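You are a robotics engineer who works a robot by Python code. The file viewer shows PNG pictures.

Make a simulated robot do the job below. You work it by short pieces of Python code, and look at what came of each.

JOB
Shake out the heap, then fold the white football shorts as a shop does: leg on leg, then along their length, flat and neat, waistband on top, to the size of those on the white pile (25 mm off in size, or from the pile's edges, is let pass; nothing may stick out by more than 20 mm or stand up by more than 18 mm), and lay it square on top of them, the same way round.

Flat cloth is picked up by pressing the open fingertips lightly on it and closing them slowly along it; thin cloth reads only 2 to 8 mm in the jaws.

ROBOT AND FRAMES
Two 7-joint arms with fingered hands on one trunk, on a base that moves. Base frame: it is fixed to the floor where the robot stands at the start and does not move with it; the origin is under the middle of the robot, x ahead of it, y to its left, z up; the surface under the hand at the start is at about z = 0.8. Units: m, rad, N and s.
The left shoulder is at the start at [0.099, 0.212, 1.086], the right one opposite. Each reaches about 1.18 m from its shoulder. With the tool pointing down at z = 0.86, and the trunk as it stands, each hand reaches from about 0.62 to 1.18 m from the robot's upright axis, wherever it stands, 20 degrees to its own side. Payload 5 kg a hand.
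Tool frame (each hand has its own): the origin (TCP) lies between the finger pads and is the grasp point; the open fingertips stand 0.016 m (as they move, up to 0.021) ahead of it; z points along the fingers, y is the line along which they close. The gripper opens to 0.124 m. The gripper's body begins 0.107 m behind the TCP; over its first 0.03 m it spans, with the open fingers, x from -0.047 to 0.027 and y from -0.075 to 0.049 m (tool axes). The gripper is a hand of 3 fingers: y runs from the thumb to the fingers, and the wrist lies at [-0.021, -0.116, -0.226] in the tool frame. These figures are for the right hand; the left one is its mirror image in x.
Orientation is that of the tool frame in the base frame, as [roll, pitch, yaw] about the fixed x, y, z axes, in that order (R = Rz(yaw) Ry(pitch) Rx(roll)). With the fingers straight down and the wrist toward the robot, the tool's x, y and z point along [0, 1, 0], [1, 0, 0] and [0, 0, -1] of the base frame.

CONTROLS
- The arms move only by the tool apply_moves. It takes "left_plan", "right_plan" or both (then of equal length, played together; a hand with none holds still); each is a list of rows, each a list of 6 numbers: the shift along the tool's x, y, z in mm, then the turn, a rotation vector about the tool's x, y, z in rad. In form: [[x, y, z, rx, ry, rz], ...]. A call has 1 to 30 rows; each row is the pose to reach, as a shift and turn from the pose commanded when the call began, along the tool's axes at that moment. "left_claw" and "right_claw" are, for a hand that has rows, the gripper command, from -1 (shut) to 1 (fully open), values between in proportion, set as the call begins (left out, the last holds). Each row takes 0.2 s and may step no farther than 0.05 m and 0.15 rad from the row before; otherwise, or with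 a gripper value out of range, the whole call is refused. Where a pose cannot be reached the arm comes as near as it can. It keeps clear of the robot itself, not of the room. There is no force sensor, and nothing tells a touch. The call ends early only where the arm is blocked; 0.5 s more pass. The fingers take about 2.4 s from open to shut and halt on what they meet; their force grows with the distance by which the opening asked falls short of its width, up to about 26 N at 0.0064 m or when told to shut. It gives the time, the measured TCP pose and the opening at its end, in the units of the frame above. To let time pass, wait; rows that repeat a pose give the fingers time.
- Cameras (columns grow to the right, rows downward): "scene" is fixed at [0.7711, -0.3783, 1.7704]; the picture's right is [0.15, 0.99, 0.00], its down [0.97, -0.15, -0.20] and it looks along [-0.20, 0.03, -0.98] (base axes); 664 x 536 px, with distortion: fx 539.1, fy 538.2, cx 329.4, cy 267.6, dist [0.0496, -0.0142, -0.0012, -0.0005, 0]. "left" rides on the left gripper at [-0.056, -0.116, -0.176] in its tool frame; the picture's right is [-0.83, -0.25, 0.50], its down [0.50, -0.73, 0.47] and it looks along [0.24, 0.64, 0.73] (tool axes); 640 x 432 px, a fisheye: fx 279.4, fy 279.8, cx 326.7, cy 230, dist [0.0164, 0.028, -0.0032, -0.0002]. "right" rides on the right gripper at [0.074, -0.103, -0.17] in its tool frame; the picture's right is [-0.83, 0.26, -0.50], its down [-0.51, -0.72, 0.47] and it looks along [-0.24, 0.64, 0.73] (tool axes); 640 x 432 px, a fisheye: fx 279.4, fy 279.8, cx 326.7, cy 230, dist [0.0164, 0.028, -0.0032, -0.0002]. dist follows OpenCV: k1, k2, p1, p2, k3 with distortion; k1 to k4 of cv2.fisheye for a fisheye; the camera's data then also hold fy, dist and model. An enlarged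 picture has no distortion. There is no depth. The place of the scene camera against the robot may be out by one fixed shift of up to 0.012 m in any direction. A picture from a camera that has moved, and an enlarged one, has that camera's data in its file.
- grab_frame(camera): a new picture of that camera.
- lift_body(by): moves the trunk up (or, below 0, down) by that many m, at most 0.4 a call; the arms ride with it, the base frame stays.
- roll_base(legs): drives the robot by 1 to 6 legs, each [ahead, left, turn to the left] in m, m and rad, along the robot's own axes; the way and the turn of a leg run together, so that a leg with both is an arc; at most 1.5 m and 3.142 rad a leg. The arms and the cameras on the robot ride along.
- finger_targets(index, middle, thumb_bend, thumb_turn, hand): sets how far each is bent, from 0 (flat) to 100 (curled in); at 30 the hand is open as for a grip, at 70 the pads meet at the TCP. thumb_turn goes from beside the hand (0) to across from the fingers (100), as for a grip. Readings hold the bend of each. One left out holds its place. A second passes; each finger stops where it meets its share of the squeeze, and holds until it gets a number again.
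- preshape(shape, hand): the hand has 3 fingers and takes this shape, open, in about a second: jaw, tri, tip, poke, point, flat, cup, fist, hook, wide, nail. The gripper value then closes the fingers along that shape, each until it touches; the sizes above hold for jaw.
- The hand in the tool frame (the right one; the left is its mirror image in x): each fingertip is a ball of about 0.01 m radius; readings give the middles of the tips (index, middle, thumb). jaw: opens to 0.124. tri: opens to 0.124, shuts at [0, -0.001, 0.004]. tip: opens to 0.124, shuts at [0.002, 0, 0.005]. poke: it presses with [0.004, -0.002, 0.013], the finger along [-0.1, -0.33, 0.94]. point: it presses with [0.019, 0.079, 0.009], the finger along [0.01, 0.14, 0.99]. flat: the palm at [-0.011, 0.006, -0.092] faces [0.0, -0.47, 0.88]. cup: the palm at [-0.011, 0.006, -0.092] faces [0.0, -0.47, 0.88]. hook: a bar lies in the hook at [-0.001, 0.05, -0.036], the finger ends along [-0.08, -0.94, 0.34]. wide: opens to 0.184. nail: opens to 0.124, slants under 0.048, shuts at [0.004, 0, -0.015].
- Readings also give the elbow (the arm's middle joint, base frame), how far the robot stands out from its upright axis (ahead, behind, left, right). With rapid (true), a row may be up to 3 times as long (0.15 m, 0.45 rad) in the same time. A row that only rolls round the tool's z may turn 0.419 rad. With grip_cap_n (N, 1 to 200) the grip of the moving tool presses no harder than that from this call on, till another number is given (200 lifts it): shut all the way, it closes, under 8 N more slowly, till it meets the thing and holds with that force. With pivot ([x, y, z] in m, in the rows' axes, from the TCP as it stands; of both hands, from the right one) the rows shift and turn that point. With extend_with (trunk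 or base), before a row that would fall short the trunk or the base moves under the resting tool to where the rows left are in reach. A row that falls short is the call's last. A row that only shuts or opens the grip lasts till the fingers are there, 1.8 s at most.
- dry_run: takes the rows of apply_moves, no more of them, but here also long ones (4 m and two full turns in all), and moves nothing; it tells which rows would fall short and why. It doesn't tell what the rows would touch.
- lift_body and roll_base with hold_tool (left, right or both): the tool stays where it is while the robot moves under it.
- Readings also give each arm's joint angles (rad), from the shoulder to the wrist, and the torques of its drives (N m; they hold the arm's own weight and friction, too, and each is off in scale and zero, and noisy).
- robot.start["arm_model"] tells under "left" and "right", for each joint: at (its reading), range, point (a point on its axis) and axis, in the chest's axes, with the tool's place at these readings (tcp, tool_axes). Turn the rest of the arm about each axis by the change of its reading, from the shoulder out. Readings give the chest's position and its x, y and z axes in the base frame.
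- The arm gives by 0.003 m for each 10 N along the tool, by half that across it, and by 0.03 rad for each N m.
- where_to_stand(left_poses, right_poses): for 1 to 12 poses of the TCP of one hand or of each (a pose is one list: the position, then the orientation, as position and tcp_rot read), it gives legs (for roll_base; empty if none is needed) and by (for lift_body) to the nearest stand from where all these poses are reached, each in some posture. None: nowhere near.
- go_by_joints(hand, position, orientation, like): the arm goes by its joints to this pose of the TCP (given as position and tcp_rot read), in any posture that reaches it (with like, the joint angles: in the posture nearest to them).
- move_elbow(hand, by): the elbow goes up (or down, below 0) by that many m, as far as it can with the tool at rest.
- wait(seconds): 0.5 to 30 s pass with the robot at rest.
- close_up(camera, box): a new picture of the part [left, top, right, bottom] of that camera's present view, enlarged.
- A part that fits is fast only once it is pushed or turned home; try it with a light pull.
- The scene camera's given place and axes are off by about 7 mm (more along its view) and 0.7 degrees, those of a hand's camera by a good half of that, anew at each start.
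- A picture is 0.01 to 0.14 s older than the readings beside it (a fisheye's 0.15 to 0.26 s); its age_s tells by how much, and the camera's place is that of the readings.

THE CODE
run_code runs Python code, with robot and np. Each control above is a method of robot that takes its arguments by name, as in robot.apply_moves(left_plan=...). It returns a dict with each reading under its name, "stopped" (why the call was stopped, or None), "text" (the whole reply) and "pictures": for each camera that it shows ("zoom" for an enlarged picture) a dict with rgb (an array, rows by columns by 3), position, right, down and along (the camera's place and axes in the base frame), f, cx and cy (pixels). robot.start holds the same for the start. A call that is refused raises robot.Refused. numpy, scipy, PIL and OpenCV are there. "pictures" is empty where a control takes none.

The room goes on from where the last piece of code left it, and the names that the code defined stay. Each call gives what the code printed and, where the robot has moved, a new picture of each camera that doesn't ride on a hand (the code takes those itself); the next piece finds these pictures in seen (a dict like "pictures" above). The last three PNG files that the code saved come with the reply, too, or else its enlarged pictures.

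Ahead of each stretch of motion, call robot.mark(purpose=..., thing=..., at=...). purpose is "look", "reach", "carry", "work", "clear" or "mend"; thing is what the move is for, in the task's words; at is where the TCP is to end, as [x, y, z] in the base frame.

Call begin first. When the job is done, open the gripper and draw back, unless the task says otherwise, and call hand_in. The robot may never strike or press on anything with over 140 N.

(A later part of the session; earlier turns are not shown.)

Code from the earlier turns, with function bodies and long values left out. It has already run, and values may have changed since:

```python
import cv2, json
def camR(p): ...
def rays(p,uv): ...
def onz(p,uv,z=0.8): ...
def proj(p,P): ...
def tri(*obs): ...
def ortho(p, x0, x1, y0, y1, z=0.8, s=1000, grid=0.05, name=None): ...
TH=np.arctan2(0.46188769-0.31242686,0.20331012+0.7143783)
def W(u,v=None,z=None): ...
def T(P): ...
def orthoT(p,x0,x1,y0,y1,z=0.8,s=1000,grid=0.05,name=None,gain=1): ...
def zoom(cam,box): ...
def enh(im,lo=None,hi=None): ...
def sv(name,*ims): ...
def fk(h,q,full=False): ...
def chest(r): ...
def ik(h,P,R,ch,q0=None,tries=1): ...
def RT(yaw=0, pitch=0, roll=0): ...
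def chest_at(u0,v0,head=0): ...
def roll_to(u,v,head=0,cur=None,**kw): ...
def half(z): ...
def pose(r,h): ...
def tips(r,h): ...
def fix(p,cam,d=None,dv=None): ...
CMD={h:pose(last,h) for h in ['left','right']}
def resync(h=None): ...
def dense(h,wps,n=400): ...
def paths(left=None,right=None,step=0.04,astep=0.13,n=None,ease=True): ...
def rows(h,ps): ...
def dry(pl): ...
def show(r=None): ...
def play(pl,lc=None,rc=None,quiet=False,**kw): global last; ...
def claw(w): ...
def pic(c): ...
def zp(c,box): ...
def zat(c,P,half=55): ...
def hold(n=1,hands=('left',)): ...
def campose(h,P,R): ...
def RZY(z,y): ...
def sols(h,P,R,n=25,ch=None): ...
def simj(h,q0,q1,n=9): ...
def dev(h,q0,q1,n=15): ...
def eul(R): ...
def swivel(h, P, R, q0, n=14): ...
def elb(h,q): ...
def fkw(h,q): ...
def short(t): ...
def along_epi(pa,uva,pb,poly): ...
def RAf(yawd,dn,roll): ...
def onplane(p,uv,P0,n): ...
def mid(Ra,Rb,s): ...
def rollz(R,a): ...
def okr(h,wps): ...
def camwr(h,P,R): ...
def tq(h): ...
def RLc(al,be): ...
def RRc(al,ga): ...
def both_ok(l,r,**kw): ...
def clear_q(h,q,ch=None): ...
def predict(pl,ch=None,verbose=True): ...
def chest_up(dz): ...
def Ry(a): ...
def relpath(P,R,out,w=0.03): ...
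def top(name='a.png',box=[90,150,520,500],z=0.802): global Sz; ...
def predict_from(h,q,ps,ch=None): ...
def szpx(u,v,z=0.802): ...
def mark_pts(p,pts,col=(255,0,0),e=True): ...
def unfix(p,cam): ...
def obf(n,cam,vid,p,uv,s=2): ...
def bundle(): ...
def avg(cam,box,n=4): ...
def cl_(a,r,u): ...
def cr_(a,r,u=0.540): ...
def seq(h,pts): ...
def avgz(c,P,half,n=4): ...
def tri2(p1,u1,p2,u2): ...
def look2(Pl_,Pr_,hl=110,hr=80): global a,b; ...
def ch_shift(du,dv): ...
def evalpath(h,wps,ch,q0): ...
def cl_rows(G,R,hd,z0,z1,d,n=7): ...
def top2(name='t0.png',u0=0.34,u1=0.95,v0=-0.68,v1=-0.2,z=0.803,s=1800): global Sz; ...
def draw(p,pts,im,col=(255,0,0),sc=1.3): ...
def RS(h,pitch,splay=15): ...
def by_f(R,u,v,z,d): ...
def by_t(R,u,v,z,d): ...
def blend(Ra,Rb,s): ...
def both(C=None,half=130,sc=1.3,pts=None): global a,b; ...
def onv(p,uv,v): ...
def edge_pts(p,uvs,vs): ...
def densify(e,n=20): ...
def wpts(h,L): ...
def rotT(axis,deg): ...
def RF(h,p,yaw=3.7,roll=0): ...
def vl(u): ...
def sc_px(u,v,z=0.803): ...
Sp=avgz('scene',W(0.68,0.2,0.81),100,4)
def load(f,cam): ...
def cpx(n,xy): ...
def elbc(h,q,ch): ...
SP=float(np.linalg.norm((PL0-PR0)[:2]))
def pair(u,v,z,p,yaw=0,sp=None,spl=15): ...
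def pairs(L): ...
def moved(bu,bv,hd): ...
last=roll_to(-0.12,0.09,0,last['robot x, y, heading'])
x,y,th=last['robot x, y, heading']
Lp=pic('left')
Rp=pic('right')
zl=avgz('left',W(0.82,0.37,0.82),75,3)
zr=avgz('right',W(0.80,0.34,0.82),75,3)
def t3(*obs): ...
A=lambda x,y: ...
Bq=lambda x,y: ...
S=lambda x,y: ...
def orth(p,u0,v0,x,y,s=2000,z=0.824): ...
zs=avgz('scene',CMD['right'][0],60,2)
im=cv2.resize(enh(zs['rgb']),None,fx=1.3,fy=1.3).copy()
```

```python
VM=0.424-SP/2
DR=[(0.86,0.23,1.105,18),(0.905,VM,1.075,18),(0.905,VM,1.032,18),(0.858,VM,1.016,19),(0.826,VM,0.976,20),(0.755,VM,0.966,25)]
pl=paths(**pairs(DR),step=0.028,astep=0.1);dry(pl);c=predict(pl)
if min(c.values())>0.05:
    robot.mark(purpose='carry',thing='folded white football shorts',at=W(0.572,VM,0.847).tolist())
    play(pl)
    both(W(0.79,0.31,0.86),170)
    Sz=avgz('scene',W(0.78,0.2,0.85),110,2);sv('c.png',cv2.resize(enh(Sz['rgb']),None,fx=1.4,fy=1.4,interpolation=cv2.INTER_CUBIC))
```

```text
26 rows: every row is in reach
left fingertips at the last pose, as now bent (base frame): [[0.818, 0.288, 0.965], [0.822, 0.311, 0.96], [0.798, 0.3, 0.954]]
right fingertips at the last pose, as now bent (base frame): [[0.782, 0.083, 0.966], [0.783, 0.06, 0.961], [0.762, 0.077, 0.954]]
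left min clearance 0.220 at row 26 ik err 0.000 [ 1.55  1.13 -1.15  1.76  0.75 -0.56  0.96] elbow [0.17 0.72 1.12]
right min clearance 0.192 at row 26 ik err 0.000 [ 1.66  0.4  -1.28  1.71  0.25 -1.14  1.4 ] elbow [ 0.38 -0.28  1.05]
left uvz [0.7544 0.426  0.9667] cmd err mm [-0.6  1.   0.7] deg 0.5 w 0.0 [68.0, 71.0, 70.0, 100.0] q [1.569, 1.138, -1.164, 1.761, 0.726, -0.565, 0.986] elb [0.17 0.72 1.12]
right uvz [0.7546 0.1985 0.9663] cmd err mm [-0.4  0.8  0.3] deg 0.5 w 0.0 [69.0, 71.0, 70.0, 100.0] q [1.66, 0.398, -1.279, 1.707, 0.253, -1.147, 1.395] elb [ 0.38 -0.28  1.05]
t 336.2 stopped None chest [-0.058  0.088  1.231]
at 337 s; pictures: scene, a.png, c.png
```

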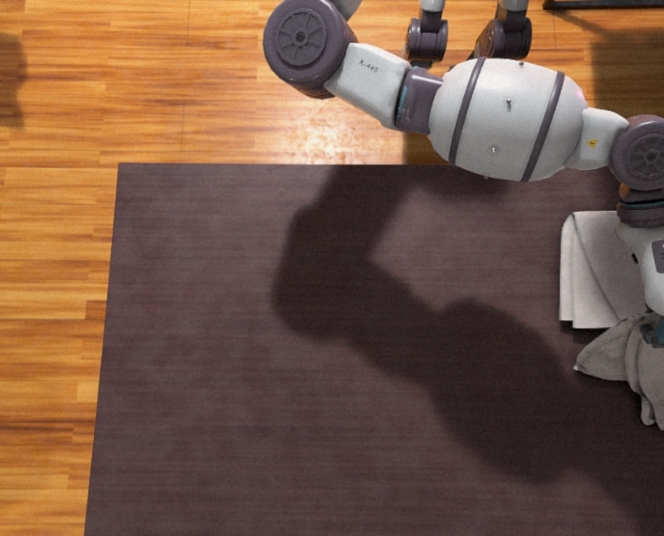

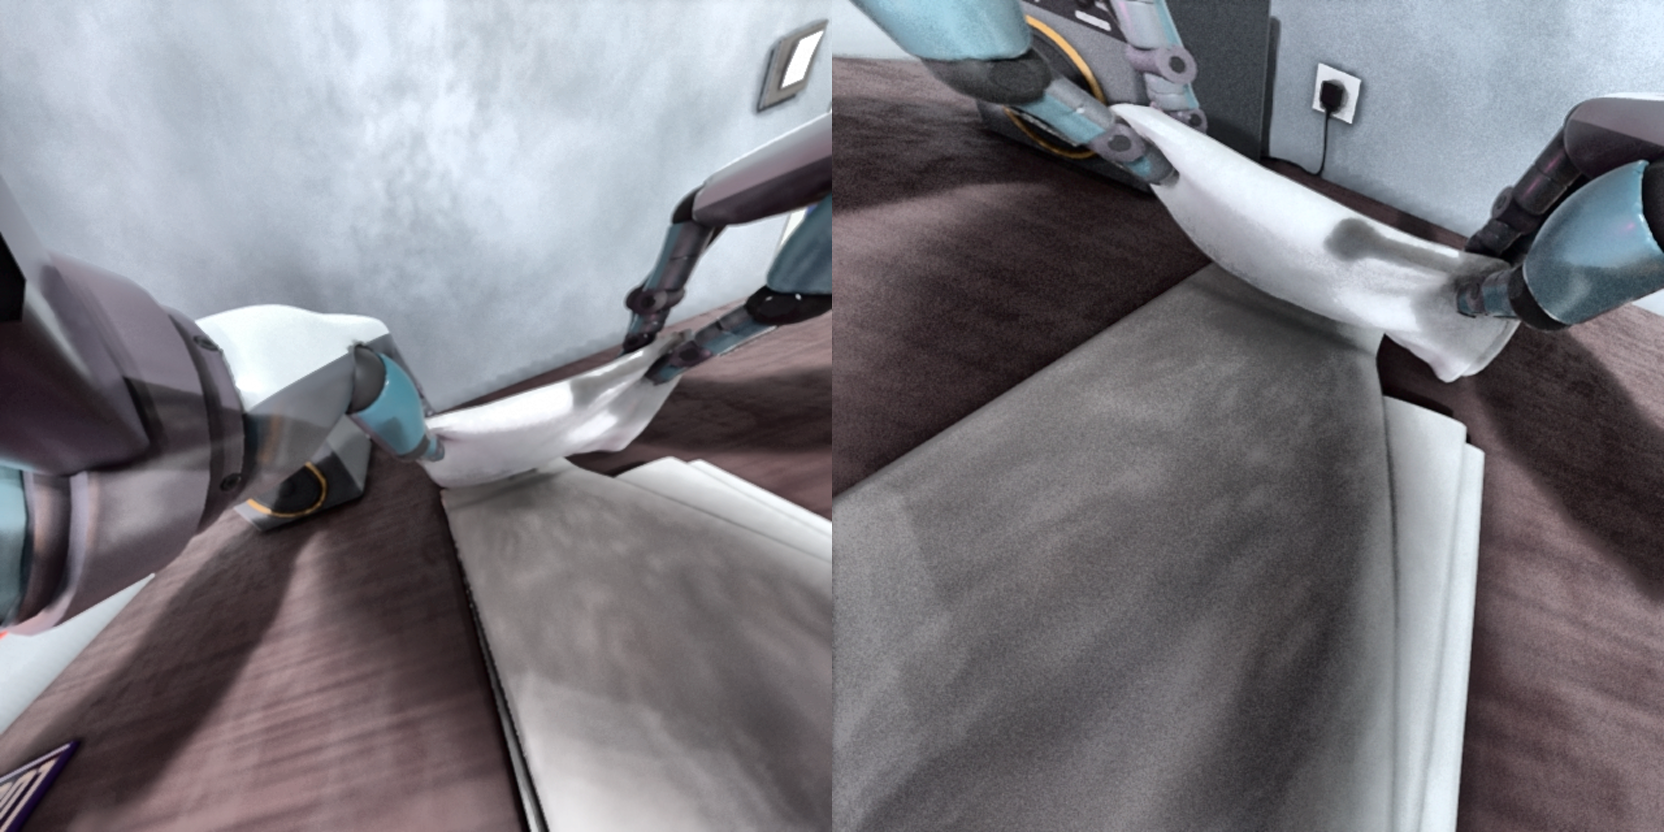

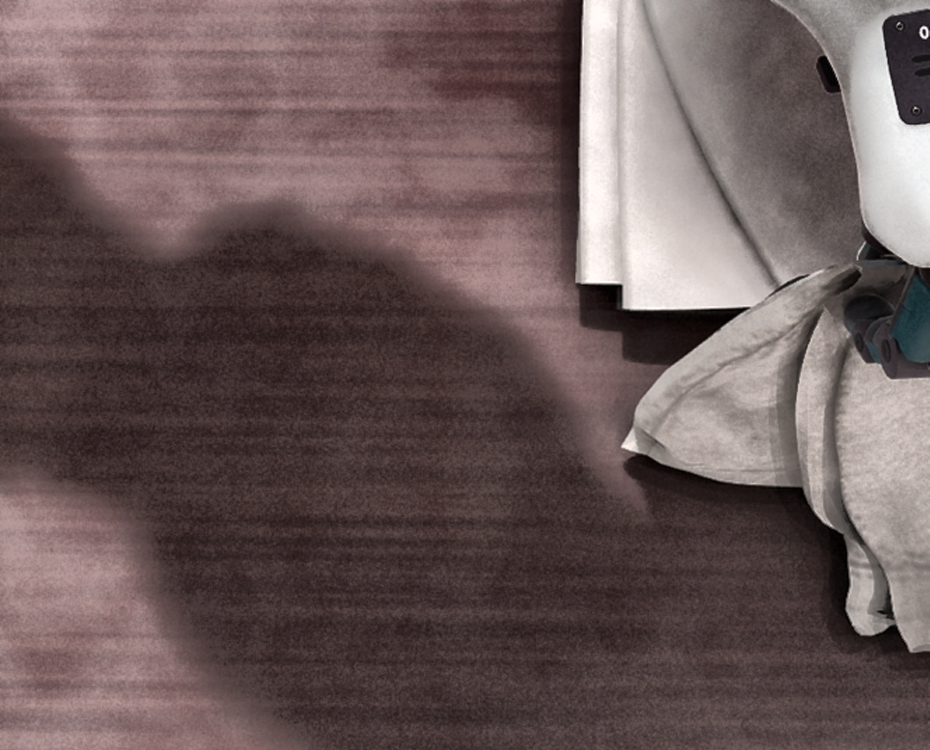

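```python
DR=[(0.695,VM,0.937,30),(0.64,VM,0.895,36),(0.602,VM,0.866,39)]
pl=paths(**pairs(DR),step=0.022,astep=0.1);dry(pl);c=predict(pl)
if min(c.values())>0.05:
    play(pl)
    both(W(0.62,0.31,0.83),190)
    Sz=avgz('scene',W(0.72,0.2,0.83),110,2);sv('c.png',cv2.resize(enh(Sz['rgb']),None,fx=1.4,fy=1.4,interpolation=cv2.INTER_CUBIC),enh(orthoT(Sz,0.52,0.90,0.10,0.33,z=0.822,s=2000,grid=0.02)))
```

```text
11 rows: every row is in reach
left fingertips at the last pose, as now bent (base frame): [[0.667, 0.312, 0.867], [0.673, 0.335, 0.862], [0.65, 0.324, 0.85]]
right fingertips at the last pose, as now bent (base frame): [[0.631, 0.107, 0.867], [0.633, 0.084, 0.864], [0.615, 0.101, 0.851]]
left min clearance 0.108 at row 11 ik err 0.000 [ 0.75  1.28 -0.7   2.06 -0.42 -0.46  1.85] elbow [0.03 0.75 1.07]
right min clearance 0.099 at row 11 ik err 0.000 [ 1.38  0.48 -1.43  2.02 -0.37 -1.27  1.63] elbow [ 0.3  -0.32  0.95]
left uvz [0.6019 0.4254 0.8667] cmd err mm [-0.1  0.4  0.7] deg 0.1 w 0.0 [68.0, 71.0, 70.0, 100.0] q [0.773, 1.29, -0.73, 2.066, -0.429, -0.473, 1.861] elb [0.03 0.75 1.08]
right uvz [0.6019 0.1992 0.8663] cmd err mm [-0.1  1.6  0.3] deg 0.2 w 0.0 [69.0, 71.0, 70.0, 100.0] q [1.389, 0.483, -1.443, 2.016, -0.37, -1.278, 1.641] elb [ 0.3  -0.32  0.95]
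t 339.4 stopped None chest [-0.058  0.088  1.232]
at 339 s; pictures: scene, a.png, c.png
```

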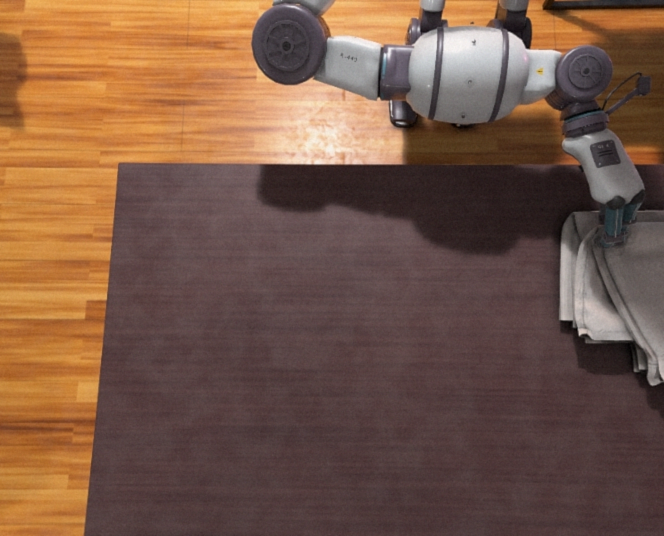

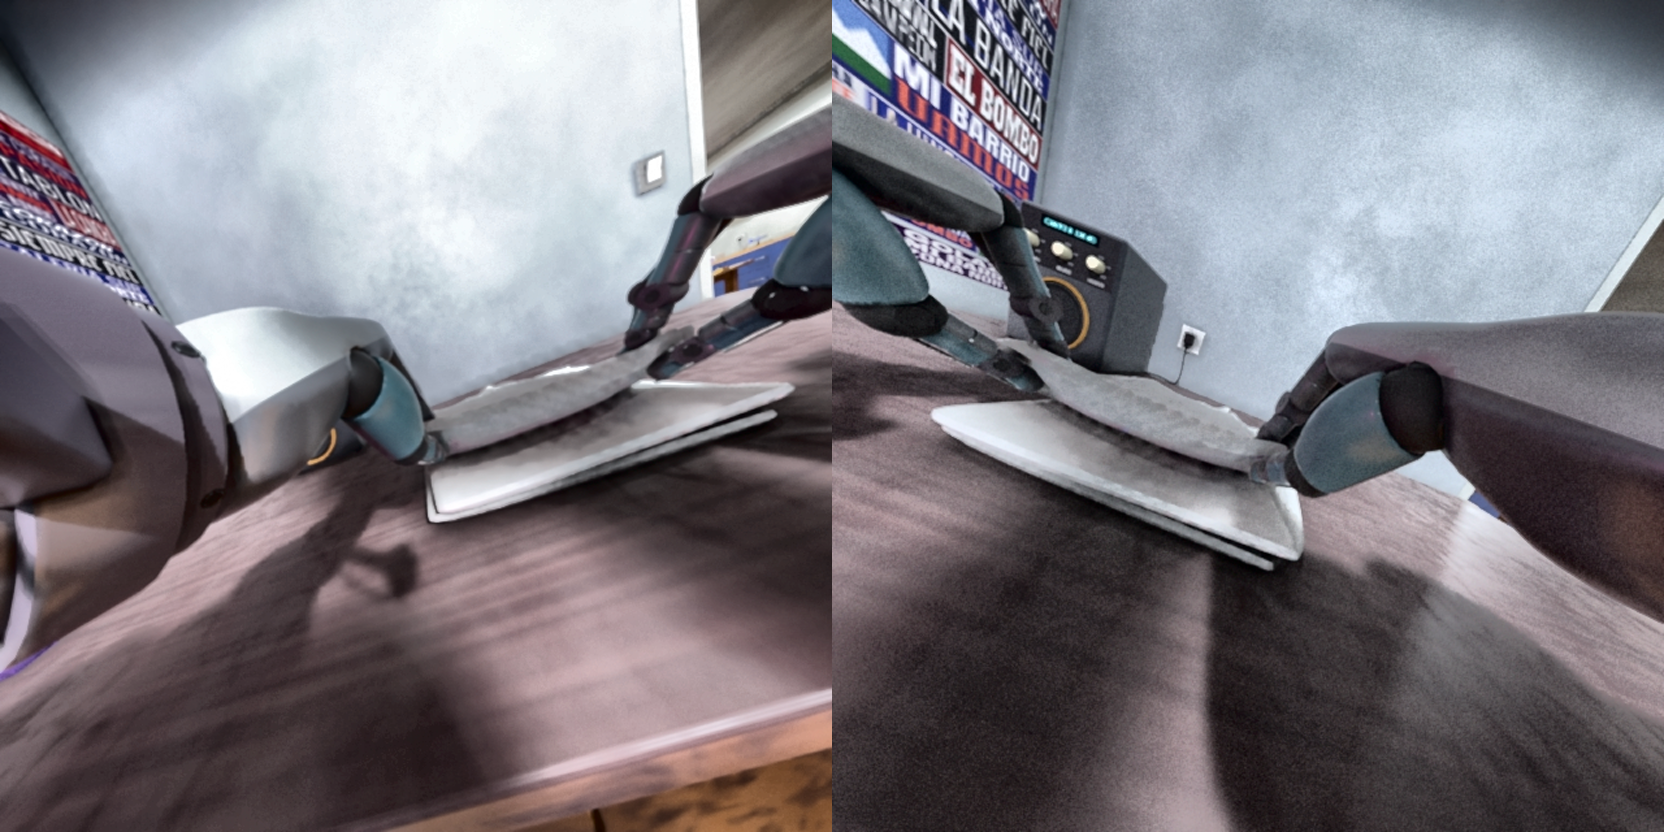

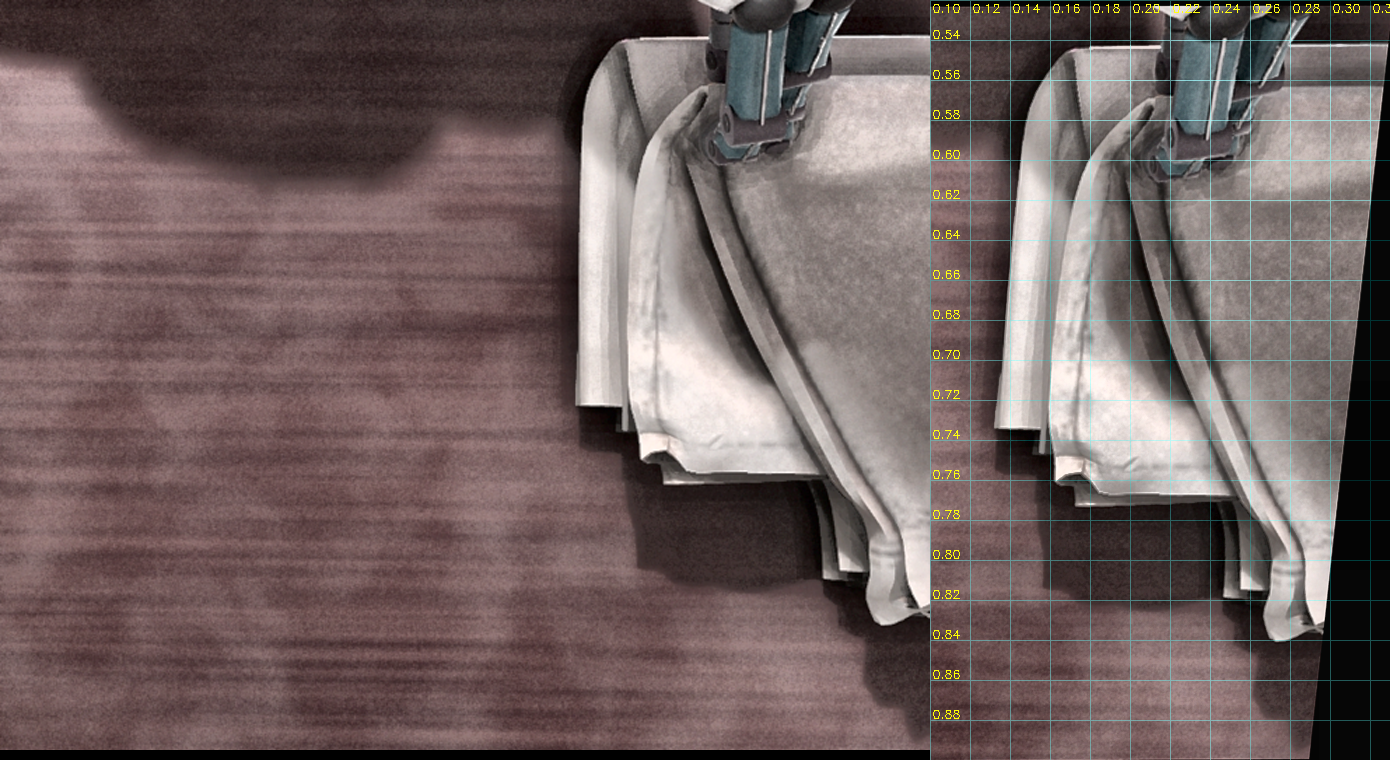

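```python
DR=[(0.585,VM-0.004,0.857,40),(0.575,VM-0.006,0.852,41)]
pl=paths(**pairs(DR),step=0.009,astep=0.1);dry(pl);c=predict(pl)
if min(c.values())>0.05:
    play(pl);tq('left');tq('right')
    bl=avgz('left',W(0.56,0.43,0.83),60,2);ar=avgz('right',W(0.56,0.42,0.83),60,2)
    sv('a.png',cv2.resize(enh(bl['rgb']),None,fx=1.2,fy=1.2,interpolation=cv2.INTER_CUBIC),cv2.resize(enh(ar['rgb']),None,fx=1.2,fy=1.2,interpolation=cv2.INTER_CUBIC))
    Sz=avgz('scene',W(0.69,0.2,0.83),105,2);sv('c.png',cv2.resize(enh(Sz['rgb']),None,fx=1.4,fy=1.4,interpolation=cv2.INTER_CUBIC),enh(orthoT(Sz,0.52,0.86,0.10,0.33,z=0.822,s=2200,grid=0.02)))
```

```text
4 rows: every row is in reach
left fingertips at the last pose, as now bent (base frame): [[0.64, 0.311, 0.853], [0.645, 0.334, 0.848], [0.624, 0.322, 0.837]]
right fingertips at the last pose, as now bent (base frame): [[0.605, 0.105, 0.854], [0.606, 0.083, 0.85], [0.588, 0.099, 0.837]]
left min clearance 0.103 at row 4 ik err 0.000 [ 0.63  1.29 -0.66  2.1  -0.63 -0.5   2.  ] elbow [0.01 0.75 1.07]
right min clearance 0.097 at row 4 ik err 0.000 [ 1.35  0.51 -1.48  2.05 -0.47 -1.3   1.66] elbow [ 0.29 -0.33  0.94]
left uvz [0.5748 0.4191 0.8541] cmd err mm [-0.2  0.1  2.1] deg 0.2 w 0.0 [67.0, 71.0, 70.0, 100.0] q [0.628, 1.288, -0.649, 2.105, -0.616, -0.508, 1.988] elb [0.01 0.75 1.07]
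right uvz [0.5747 0.1927 0.8526] cmd err mm [-0.3  1.   0.6] deg 0.2 w 0.0 [69.0, 71.0, 70.0, 100.0] q [1.347, 0.504, -1.475, 2.056, -0.464, -1.299, 1.665] elb [ 0.29 -0.33  0.94]
t 340.7 stopped None chest [-0.058  0.088  1.231]
[12.85, 27.38, 14.85, 8.03, -0.83, -0.18, -0.21] [[-0.0081, 0.0068, 0.006], [0.0148, 0.0053, 0.0058], [-0.0003, -0.0173, 0.0053]] [67.0, 71.0, 70.0, 100.0] [0.5748 0.4191 0.8541]
[31.58, -0.2, 13.83, 8.63, -1.39, -0.07, 0.31] [[0.0085, 0.0046, 0.0055], [-0.0144, 0.0061, 0.0048], [-0.0005, -0.018, 0.0057]] [69.0, 71.0, 70.0, 100.0] [0.5747 0.1927 0.8526]
at 341 s; pictures: scene, a.png, c.png
```

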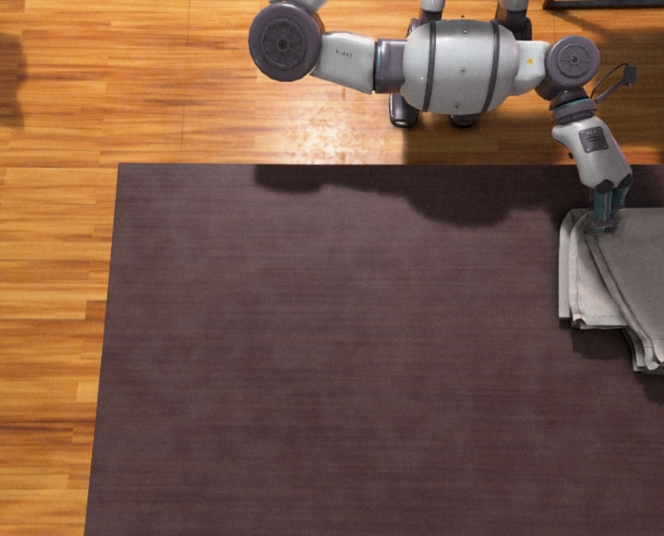

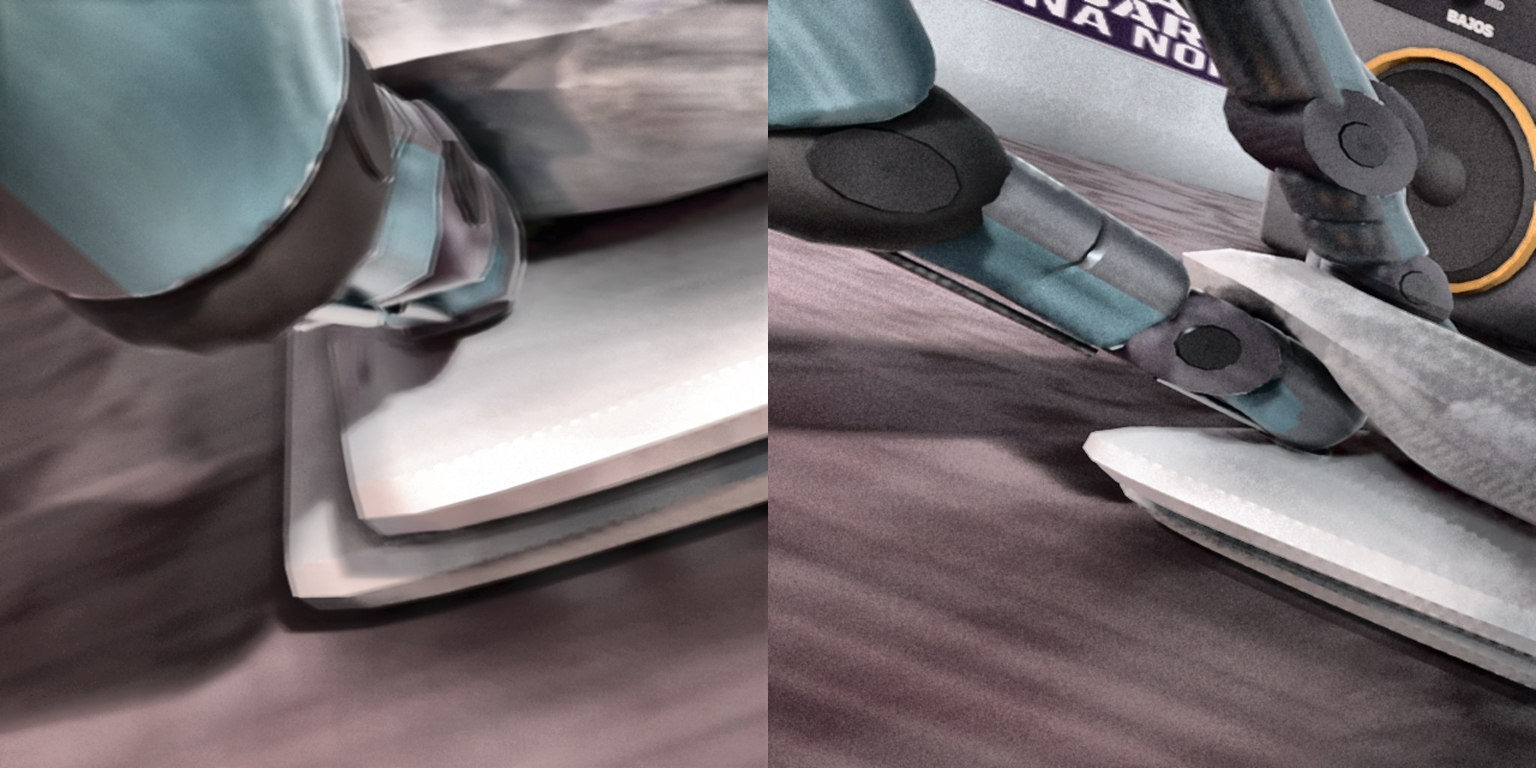

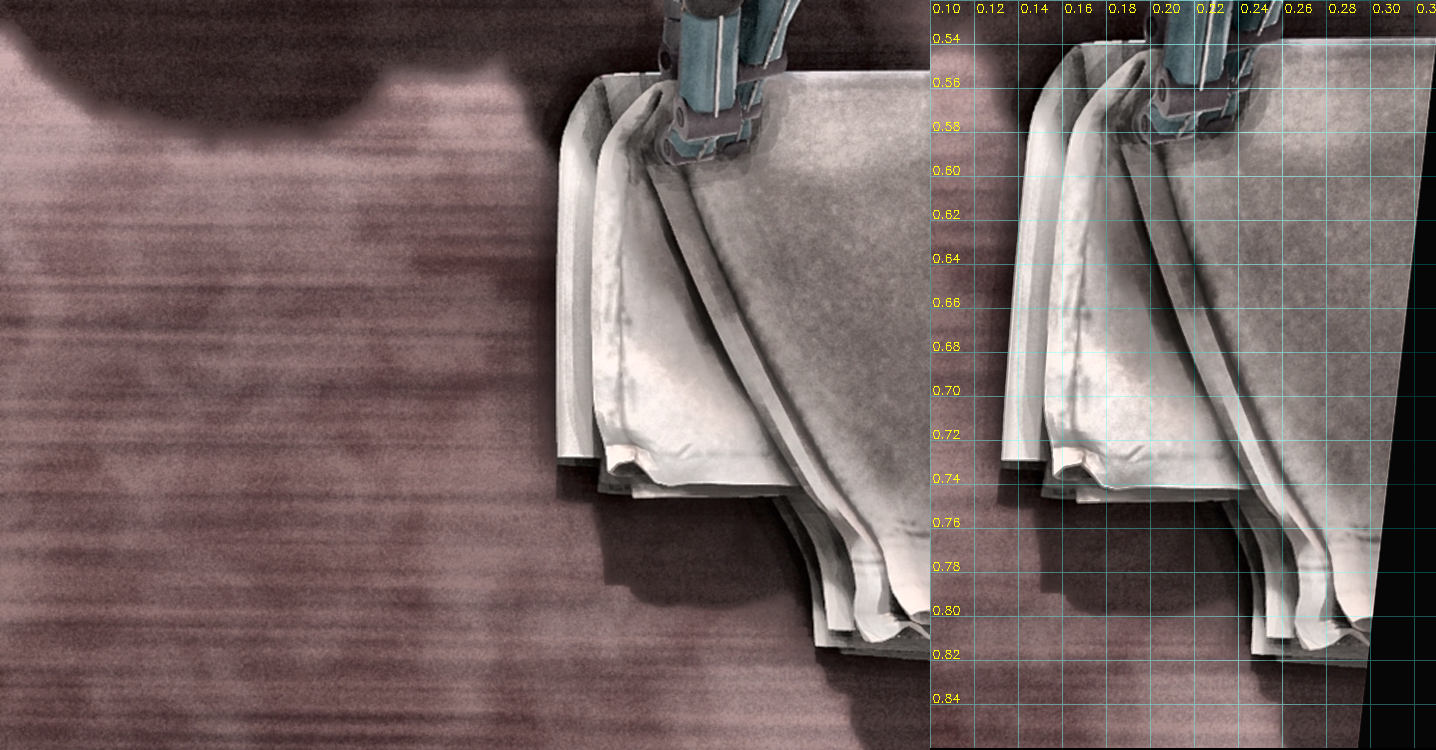

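```python
rel=[(0.0,0.005,0.025),(-0.001,0.006,0.030),(-0.004,0.006,0.040),(-0.010,0.006,0.050),(-0.018,0.006,0.058),(-0.028,0.006,0.06),(-0.040,0.005,0.06),(-0.053,0.005,0.06),(-0.066,0.008,0.06),(-0.078,0.016,0.06)]
pl2={}
for h in ('left','right'):
    t0=T(tips(last,h)[2]);print(h,np.round(t0,4));z0=0.838
    pl2[h]=[by_t(RS(h,41),t0[0]+du,t0[1],z0+dz,d) for du,dz,d in rel]
dry(pl2);c=predict(pl2)
if min(c.values())>0.05:
    robot.mark(purpose='clear',thing='folded white football shorts',at=pl2['right'][-1][0].tolist())
    play(pl2,lc=claw(0.04),rc=claw(0.04))
    both(W(0.56,0.30,0.83),130)
    Sz=avgz('scene',W(0.69,0.2,0.83),105,2);sv('c.png',cv2.resize(enh(Sz['rgb']),None,fx=1.4,fy=1.4,interpolation=cv2.INTER_CUBIC),enh(orthoT(Sz,0.52,0.86,0.10,0.33,z=0.822,s=2200,grid=0.02)))
```

```text
left [0.5651 0.4174 0.8389]
right [0.5648 0.1937 0.8366]
10 rows: every row is in reach
left fingertips at the last pose, as now bent (base frame): [[0.574, 0.322, 0.878], [0.579, 0.343, 0.873], [0.558, 0.332, 0.862]]
right fingertips at the last pose, as now bent (base frame): [[0.537, 0.118, 0.877], [0.539, 0.095, 0.874], [0.521, 0.111, 0.861]]
left min clearance 0.106 at row 1 ik err 0.000 [ 0.47  1.47 -0.61  2.26 -0.76 -0.63  2.2 ] elbow [-0.01  0.77  1.15]
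right min clearance 0.099 at row 1 ik err 0.000 [ 1.32  0.51 -1.5   2.21 -0.5  -1.44  1.61] elbow [ 0.28 -0.33  0.93]
left uvz [0.5071 0.4182 0.8771] cmd err mm [-0.4 -0.1  0.9] deg 0.3 w 0.0425 [57.0, 57.0, 56.0, 100.0] q [0.442, 1.466, -0.581, 2.265, -0.75, -0.634, 2.189] elb [-0.01  0.77  1.15]
right uvz [0.5065 0.1931 0.877 ] cmd err mm [-0.7  0.3  0.8] deg 0.2 w 0.0406 [57.0, 57.0, 57.0, 100.0] q [1.318, 0.508, -1.499, 2.213, -0.497, -1.442, 1.609] elb [ 0.28 -0.33  0.92]
t 343.3 stopped None chest [-0.058  0.088  1.23 ]
at 343 s; pictures: scene, a.png, c.png
```

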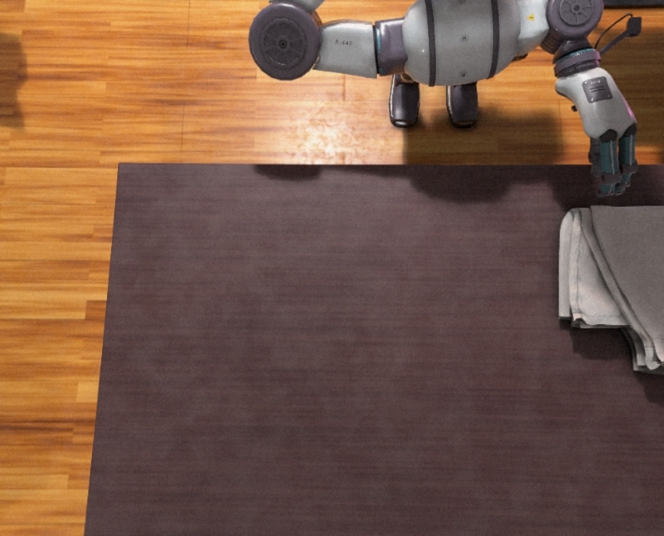

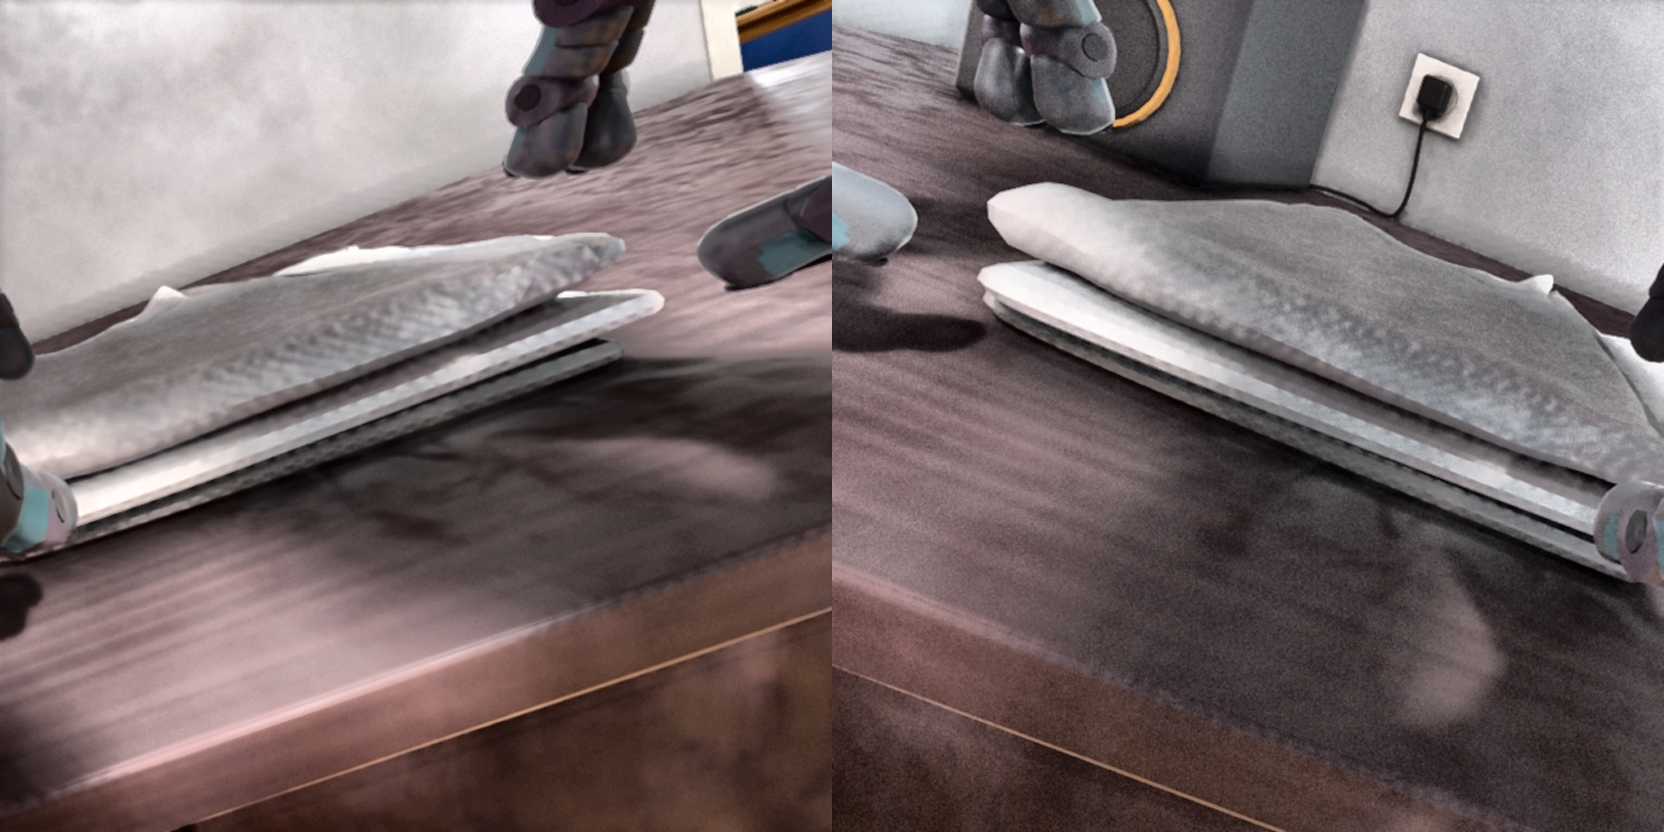

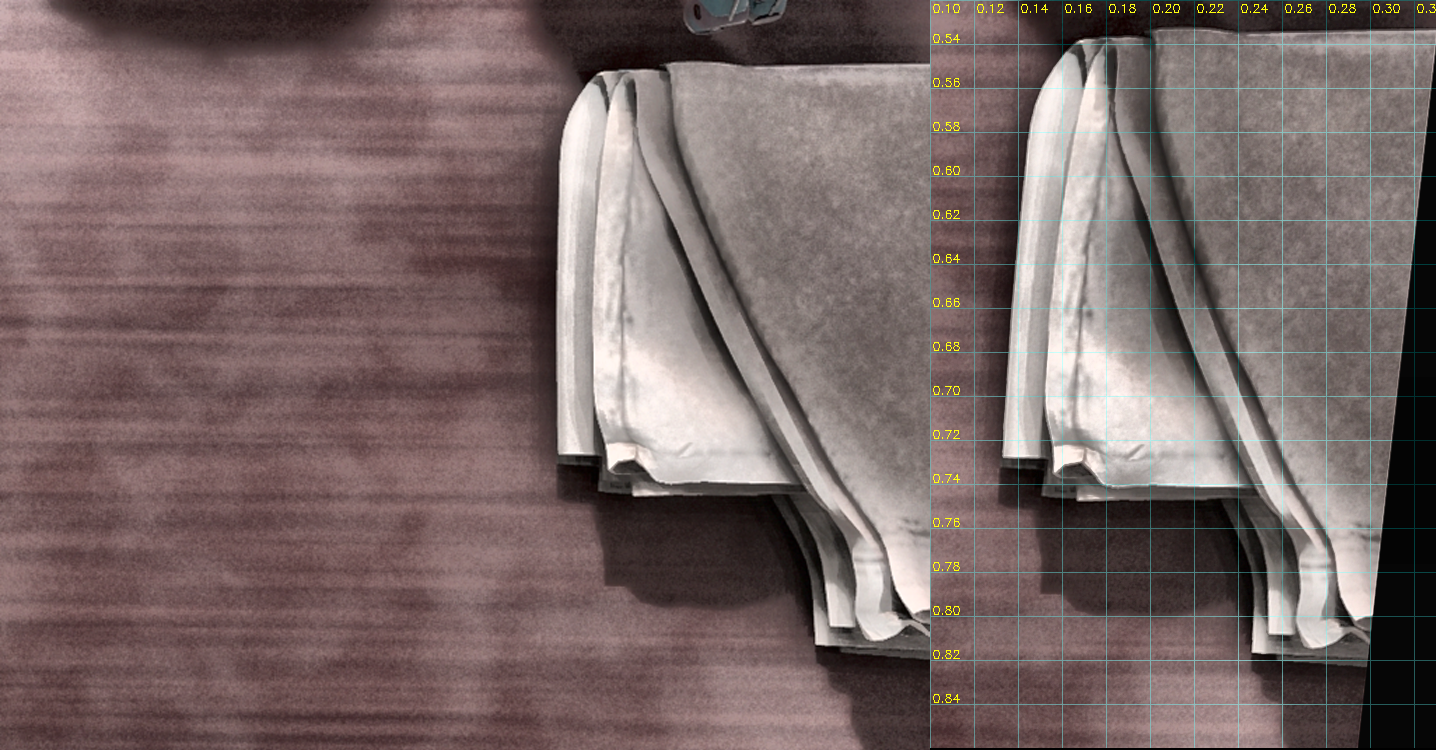

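```python
L1_=avgz('left',W(0.76,0.27,0.84),50,3);R1_=avgz('right',W(0.80,0.33,0.84),50,3)
sv('a.png',cv2.resize(enh(L1_['rgb']),None,fx=1.3,fy=1.3,interpolation=cv2.INTER_CUBIC),cv2.resize(enh(R1_['rgb']),None,fx=1.3,fy=1.3,interpolation=cv2.INTER_CUBIC))
L2_=avgz('left',W(0.56,0.20,0.83),45,3);R2_=avgz('right',W(0.56,0.42,0.83),45,3)
sv('b.png',cv2.resize(enh(L2_['rgb']),None,fx=1.3,fy=1.3,interpolation=cv2.INTER_CUBIC),cv2.resize(enh(R2_['rgb']),None,fx=1.3,fy=1.3,interpolation=cv2.INTER_CUBIC))
S1_=avgz('scene',W(0.78,0.23,0.83),45,4);sv('c.png',cv2.resize(enh(S1_['rgb']),None,fx=1.5,fy=1.5,interpolation=cv2.INTER_CUBIC))
print(T(L1_['position']),T(R1_['position']))
```

```text
[0.31493099 0.41302568 0.9350294 ] [0.32721764 0.22817886 0.93346558]
at 343 s; pictures: a.png, b.png, c.png
```

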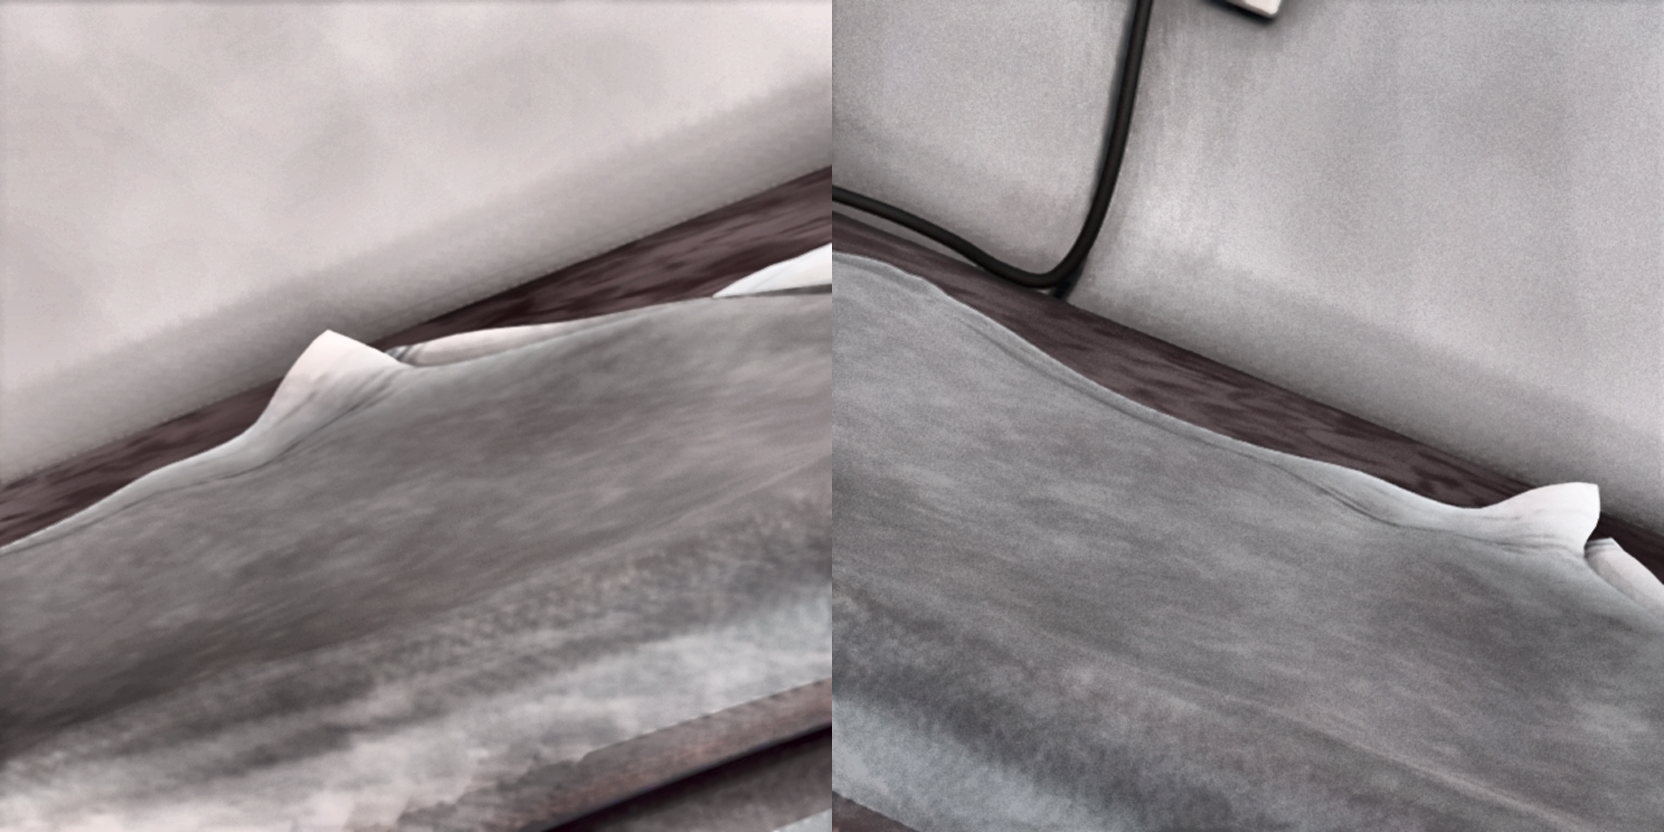

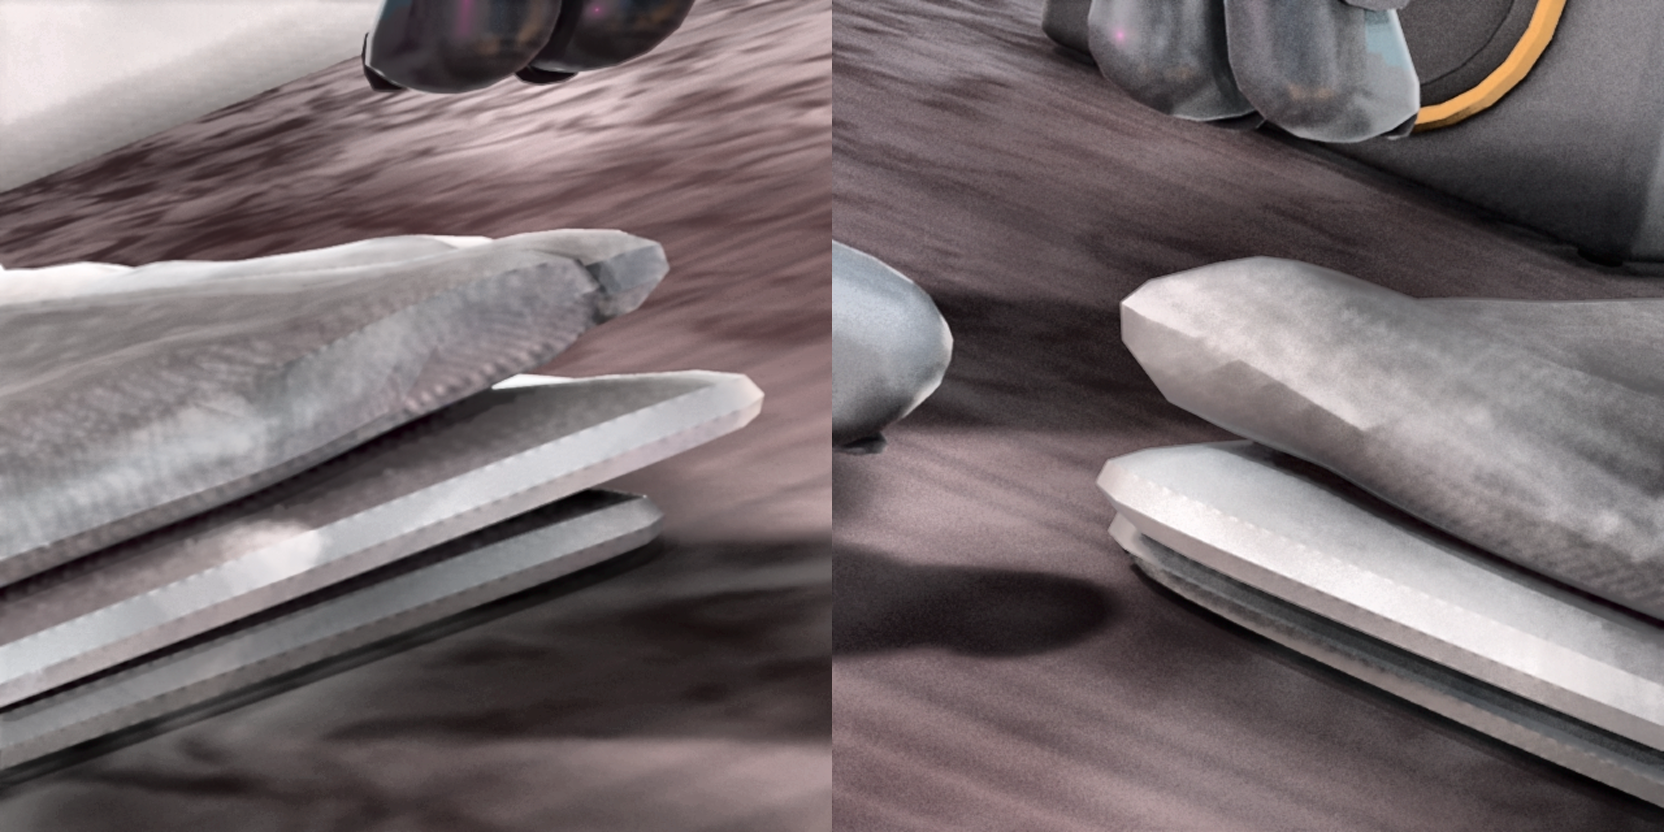

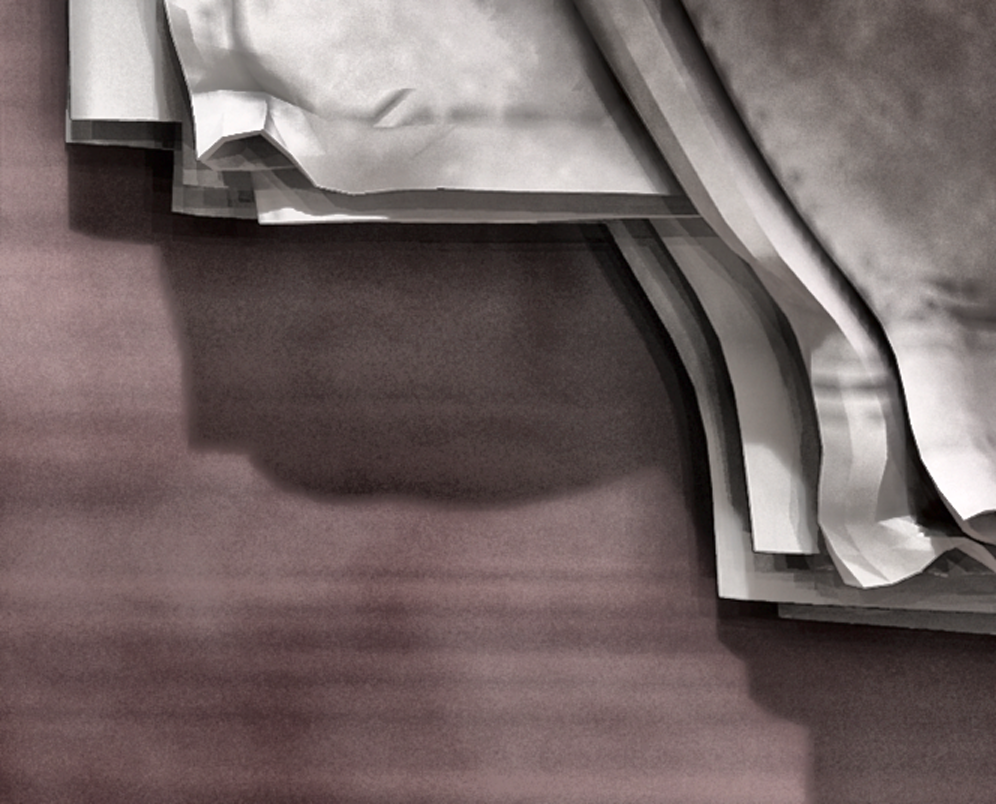

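```python
l1=lambda x,y:(L1_,np.array([x,y])/1.3);r1=lambda x,y:(R1_,np.array([x-832,y])/1.3);s1=lambda x,y:(S1_,np.array([x,y])/1.5)
print('peak L+R',t3(l1(327,331),r1(1596,485)),'L+S',t3(l1(327,331),s1(968,514)),'R+S',t3(r1(1596,485),s1(968,514)))
print('inner band seam L+S',t3(l1(400,350),s1(880,385)),'R+S',t3(r1(1598,541),s1(880,385)))
def onu(p,uv,u):
    d=T(rays(p,np.array([uv],float))[0]);o=T(p['position']);return np.round(o+d*(u-o[0])/d[0],4)
print('band top silhouettes (u=0.79)')
for q in [(850,256),(930,285),(1050,355),(1150,410),(1270,450),(1350,468),(1470,508)]: print('  R',onu(*r1(*q),0.79))
for q in [(5,545),(150,478),(240,437)]: print('  L',onu(*l1(*q),0.79))
l2=lambda x,y:(L2_,np.array([x,y])/1.3);r2=lambda x,y:(R2_,np.array([x-832,y])/1.3)
print('fold right: tip',onu(*l2(668,262),0.545),'top',onu(*l2(600,230),0.555),'pile tip',onu(*l2(764,397),0.538),'pile top',onu(*l2(745,374),0.543),'lower tip',onu(*l2(662,520),0.543))
print('fold left: tip',onu(*r2(1121,305),0.545),'top',onu(*r2(1258,256),0.56),'pile tip',onu(*r2(1097,480),0.538),'pile top',onu(*r2(1200,442),0.56))
L3_=avgz('left',W(0.735,0.165,0.835),30,3);sv('a.png',cv2.resize(enh(L3_['rgb']),None,fx=1.3,fy=1.3,interpolation=cv2.INTER_CUBIC))
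```

```text
peak L+R (array([0.8085, 0.2593, 0.8556]), array([1.6, 1.6])) L+S (array([0.8005, 0.2663, 0.8609]), array([4.7, 4.7])) R+S (array([0.8019, 0.2648, 0.8586]), array([6.9, 6.9]))
inner band seam L+S (array([0.7776, 0.2581, 0.8538]), array([3.9, 3.9])) R+S (array([0.7786, 0.2575, 0.8506]), array([5.7, 5.7]))
band top silhouettes (u=0.79)
  R [0.79   0.4272 0.8418]
  R [0.79   0.4089 0.8425]
  R [0.79   0.3795 0.8381]
  R [0.79   0.3551 0.8351]
  R [0.79   0.3275 0.8369]
  R [0.79   0.3097 0.8399]
  R [0.79   0.282  0.8417]
  L [0.79   0.3539 0.8393]
  L [0.79   0.3159 0.842 ]
  L [0.79   0.2925 0.8436]
fold right: tip [0.545  0.1571 0.8454] top [0.555  0.1563 0.8512] pile tip [0.538  0.1534 0.8207] pile top [0.543  0.15   0.8231] lower tip [0.543  0.1674 0.8035]
fold left: tip [0.545  0.4393 0.8447] top [0.56   0.4345 0.8548] pile tip [0.538  0.4303 0.8204] pile top [0.56   0.4366 0.8215]
at 343 s; pictures: a.png
```

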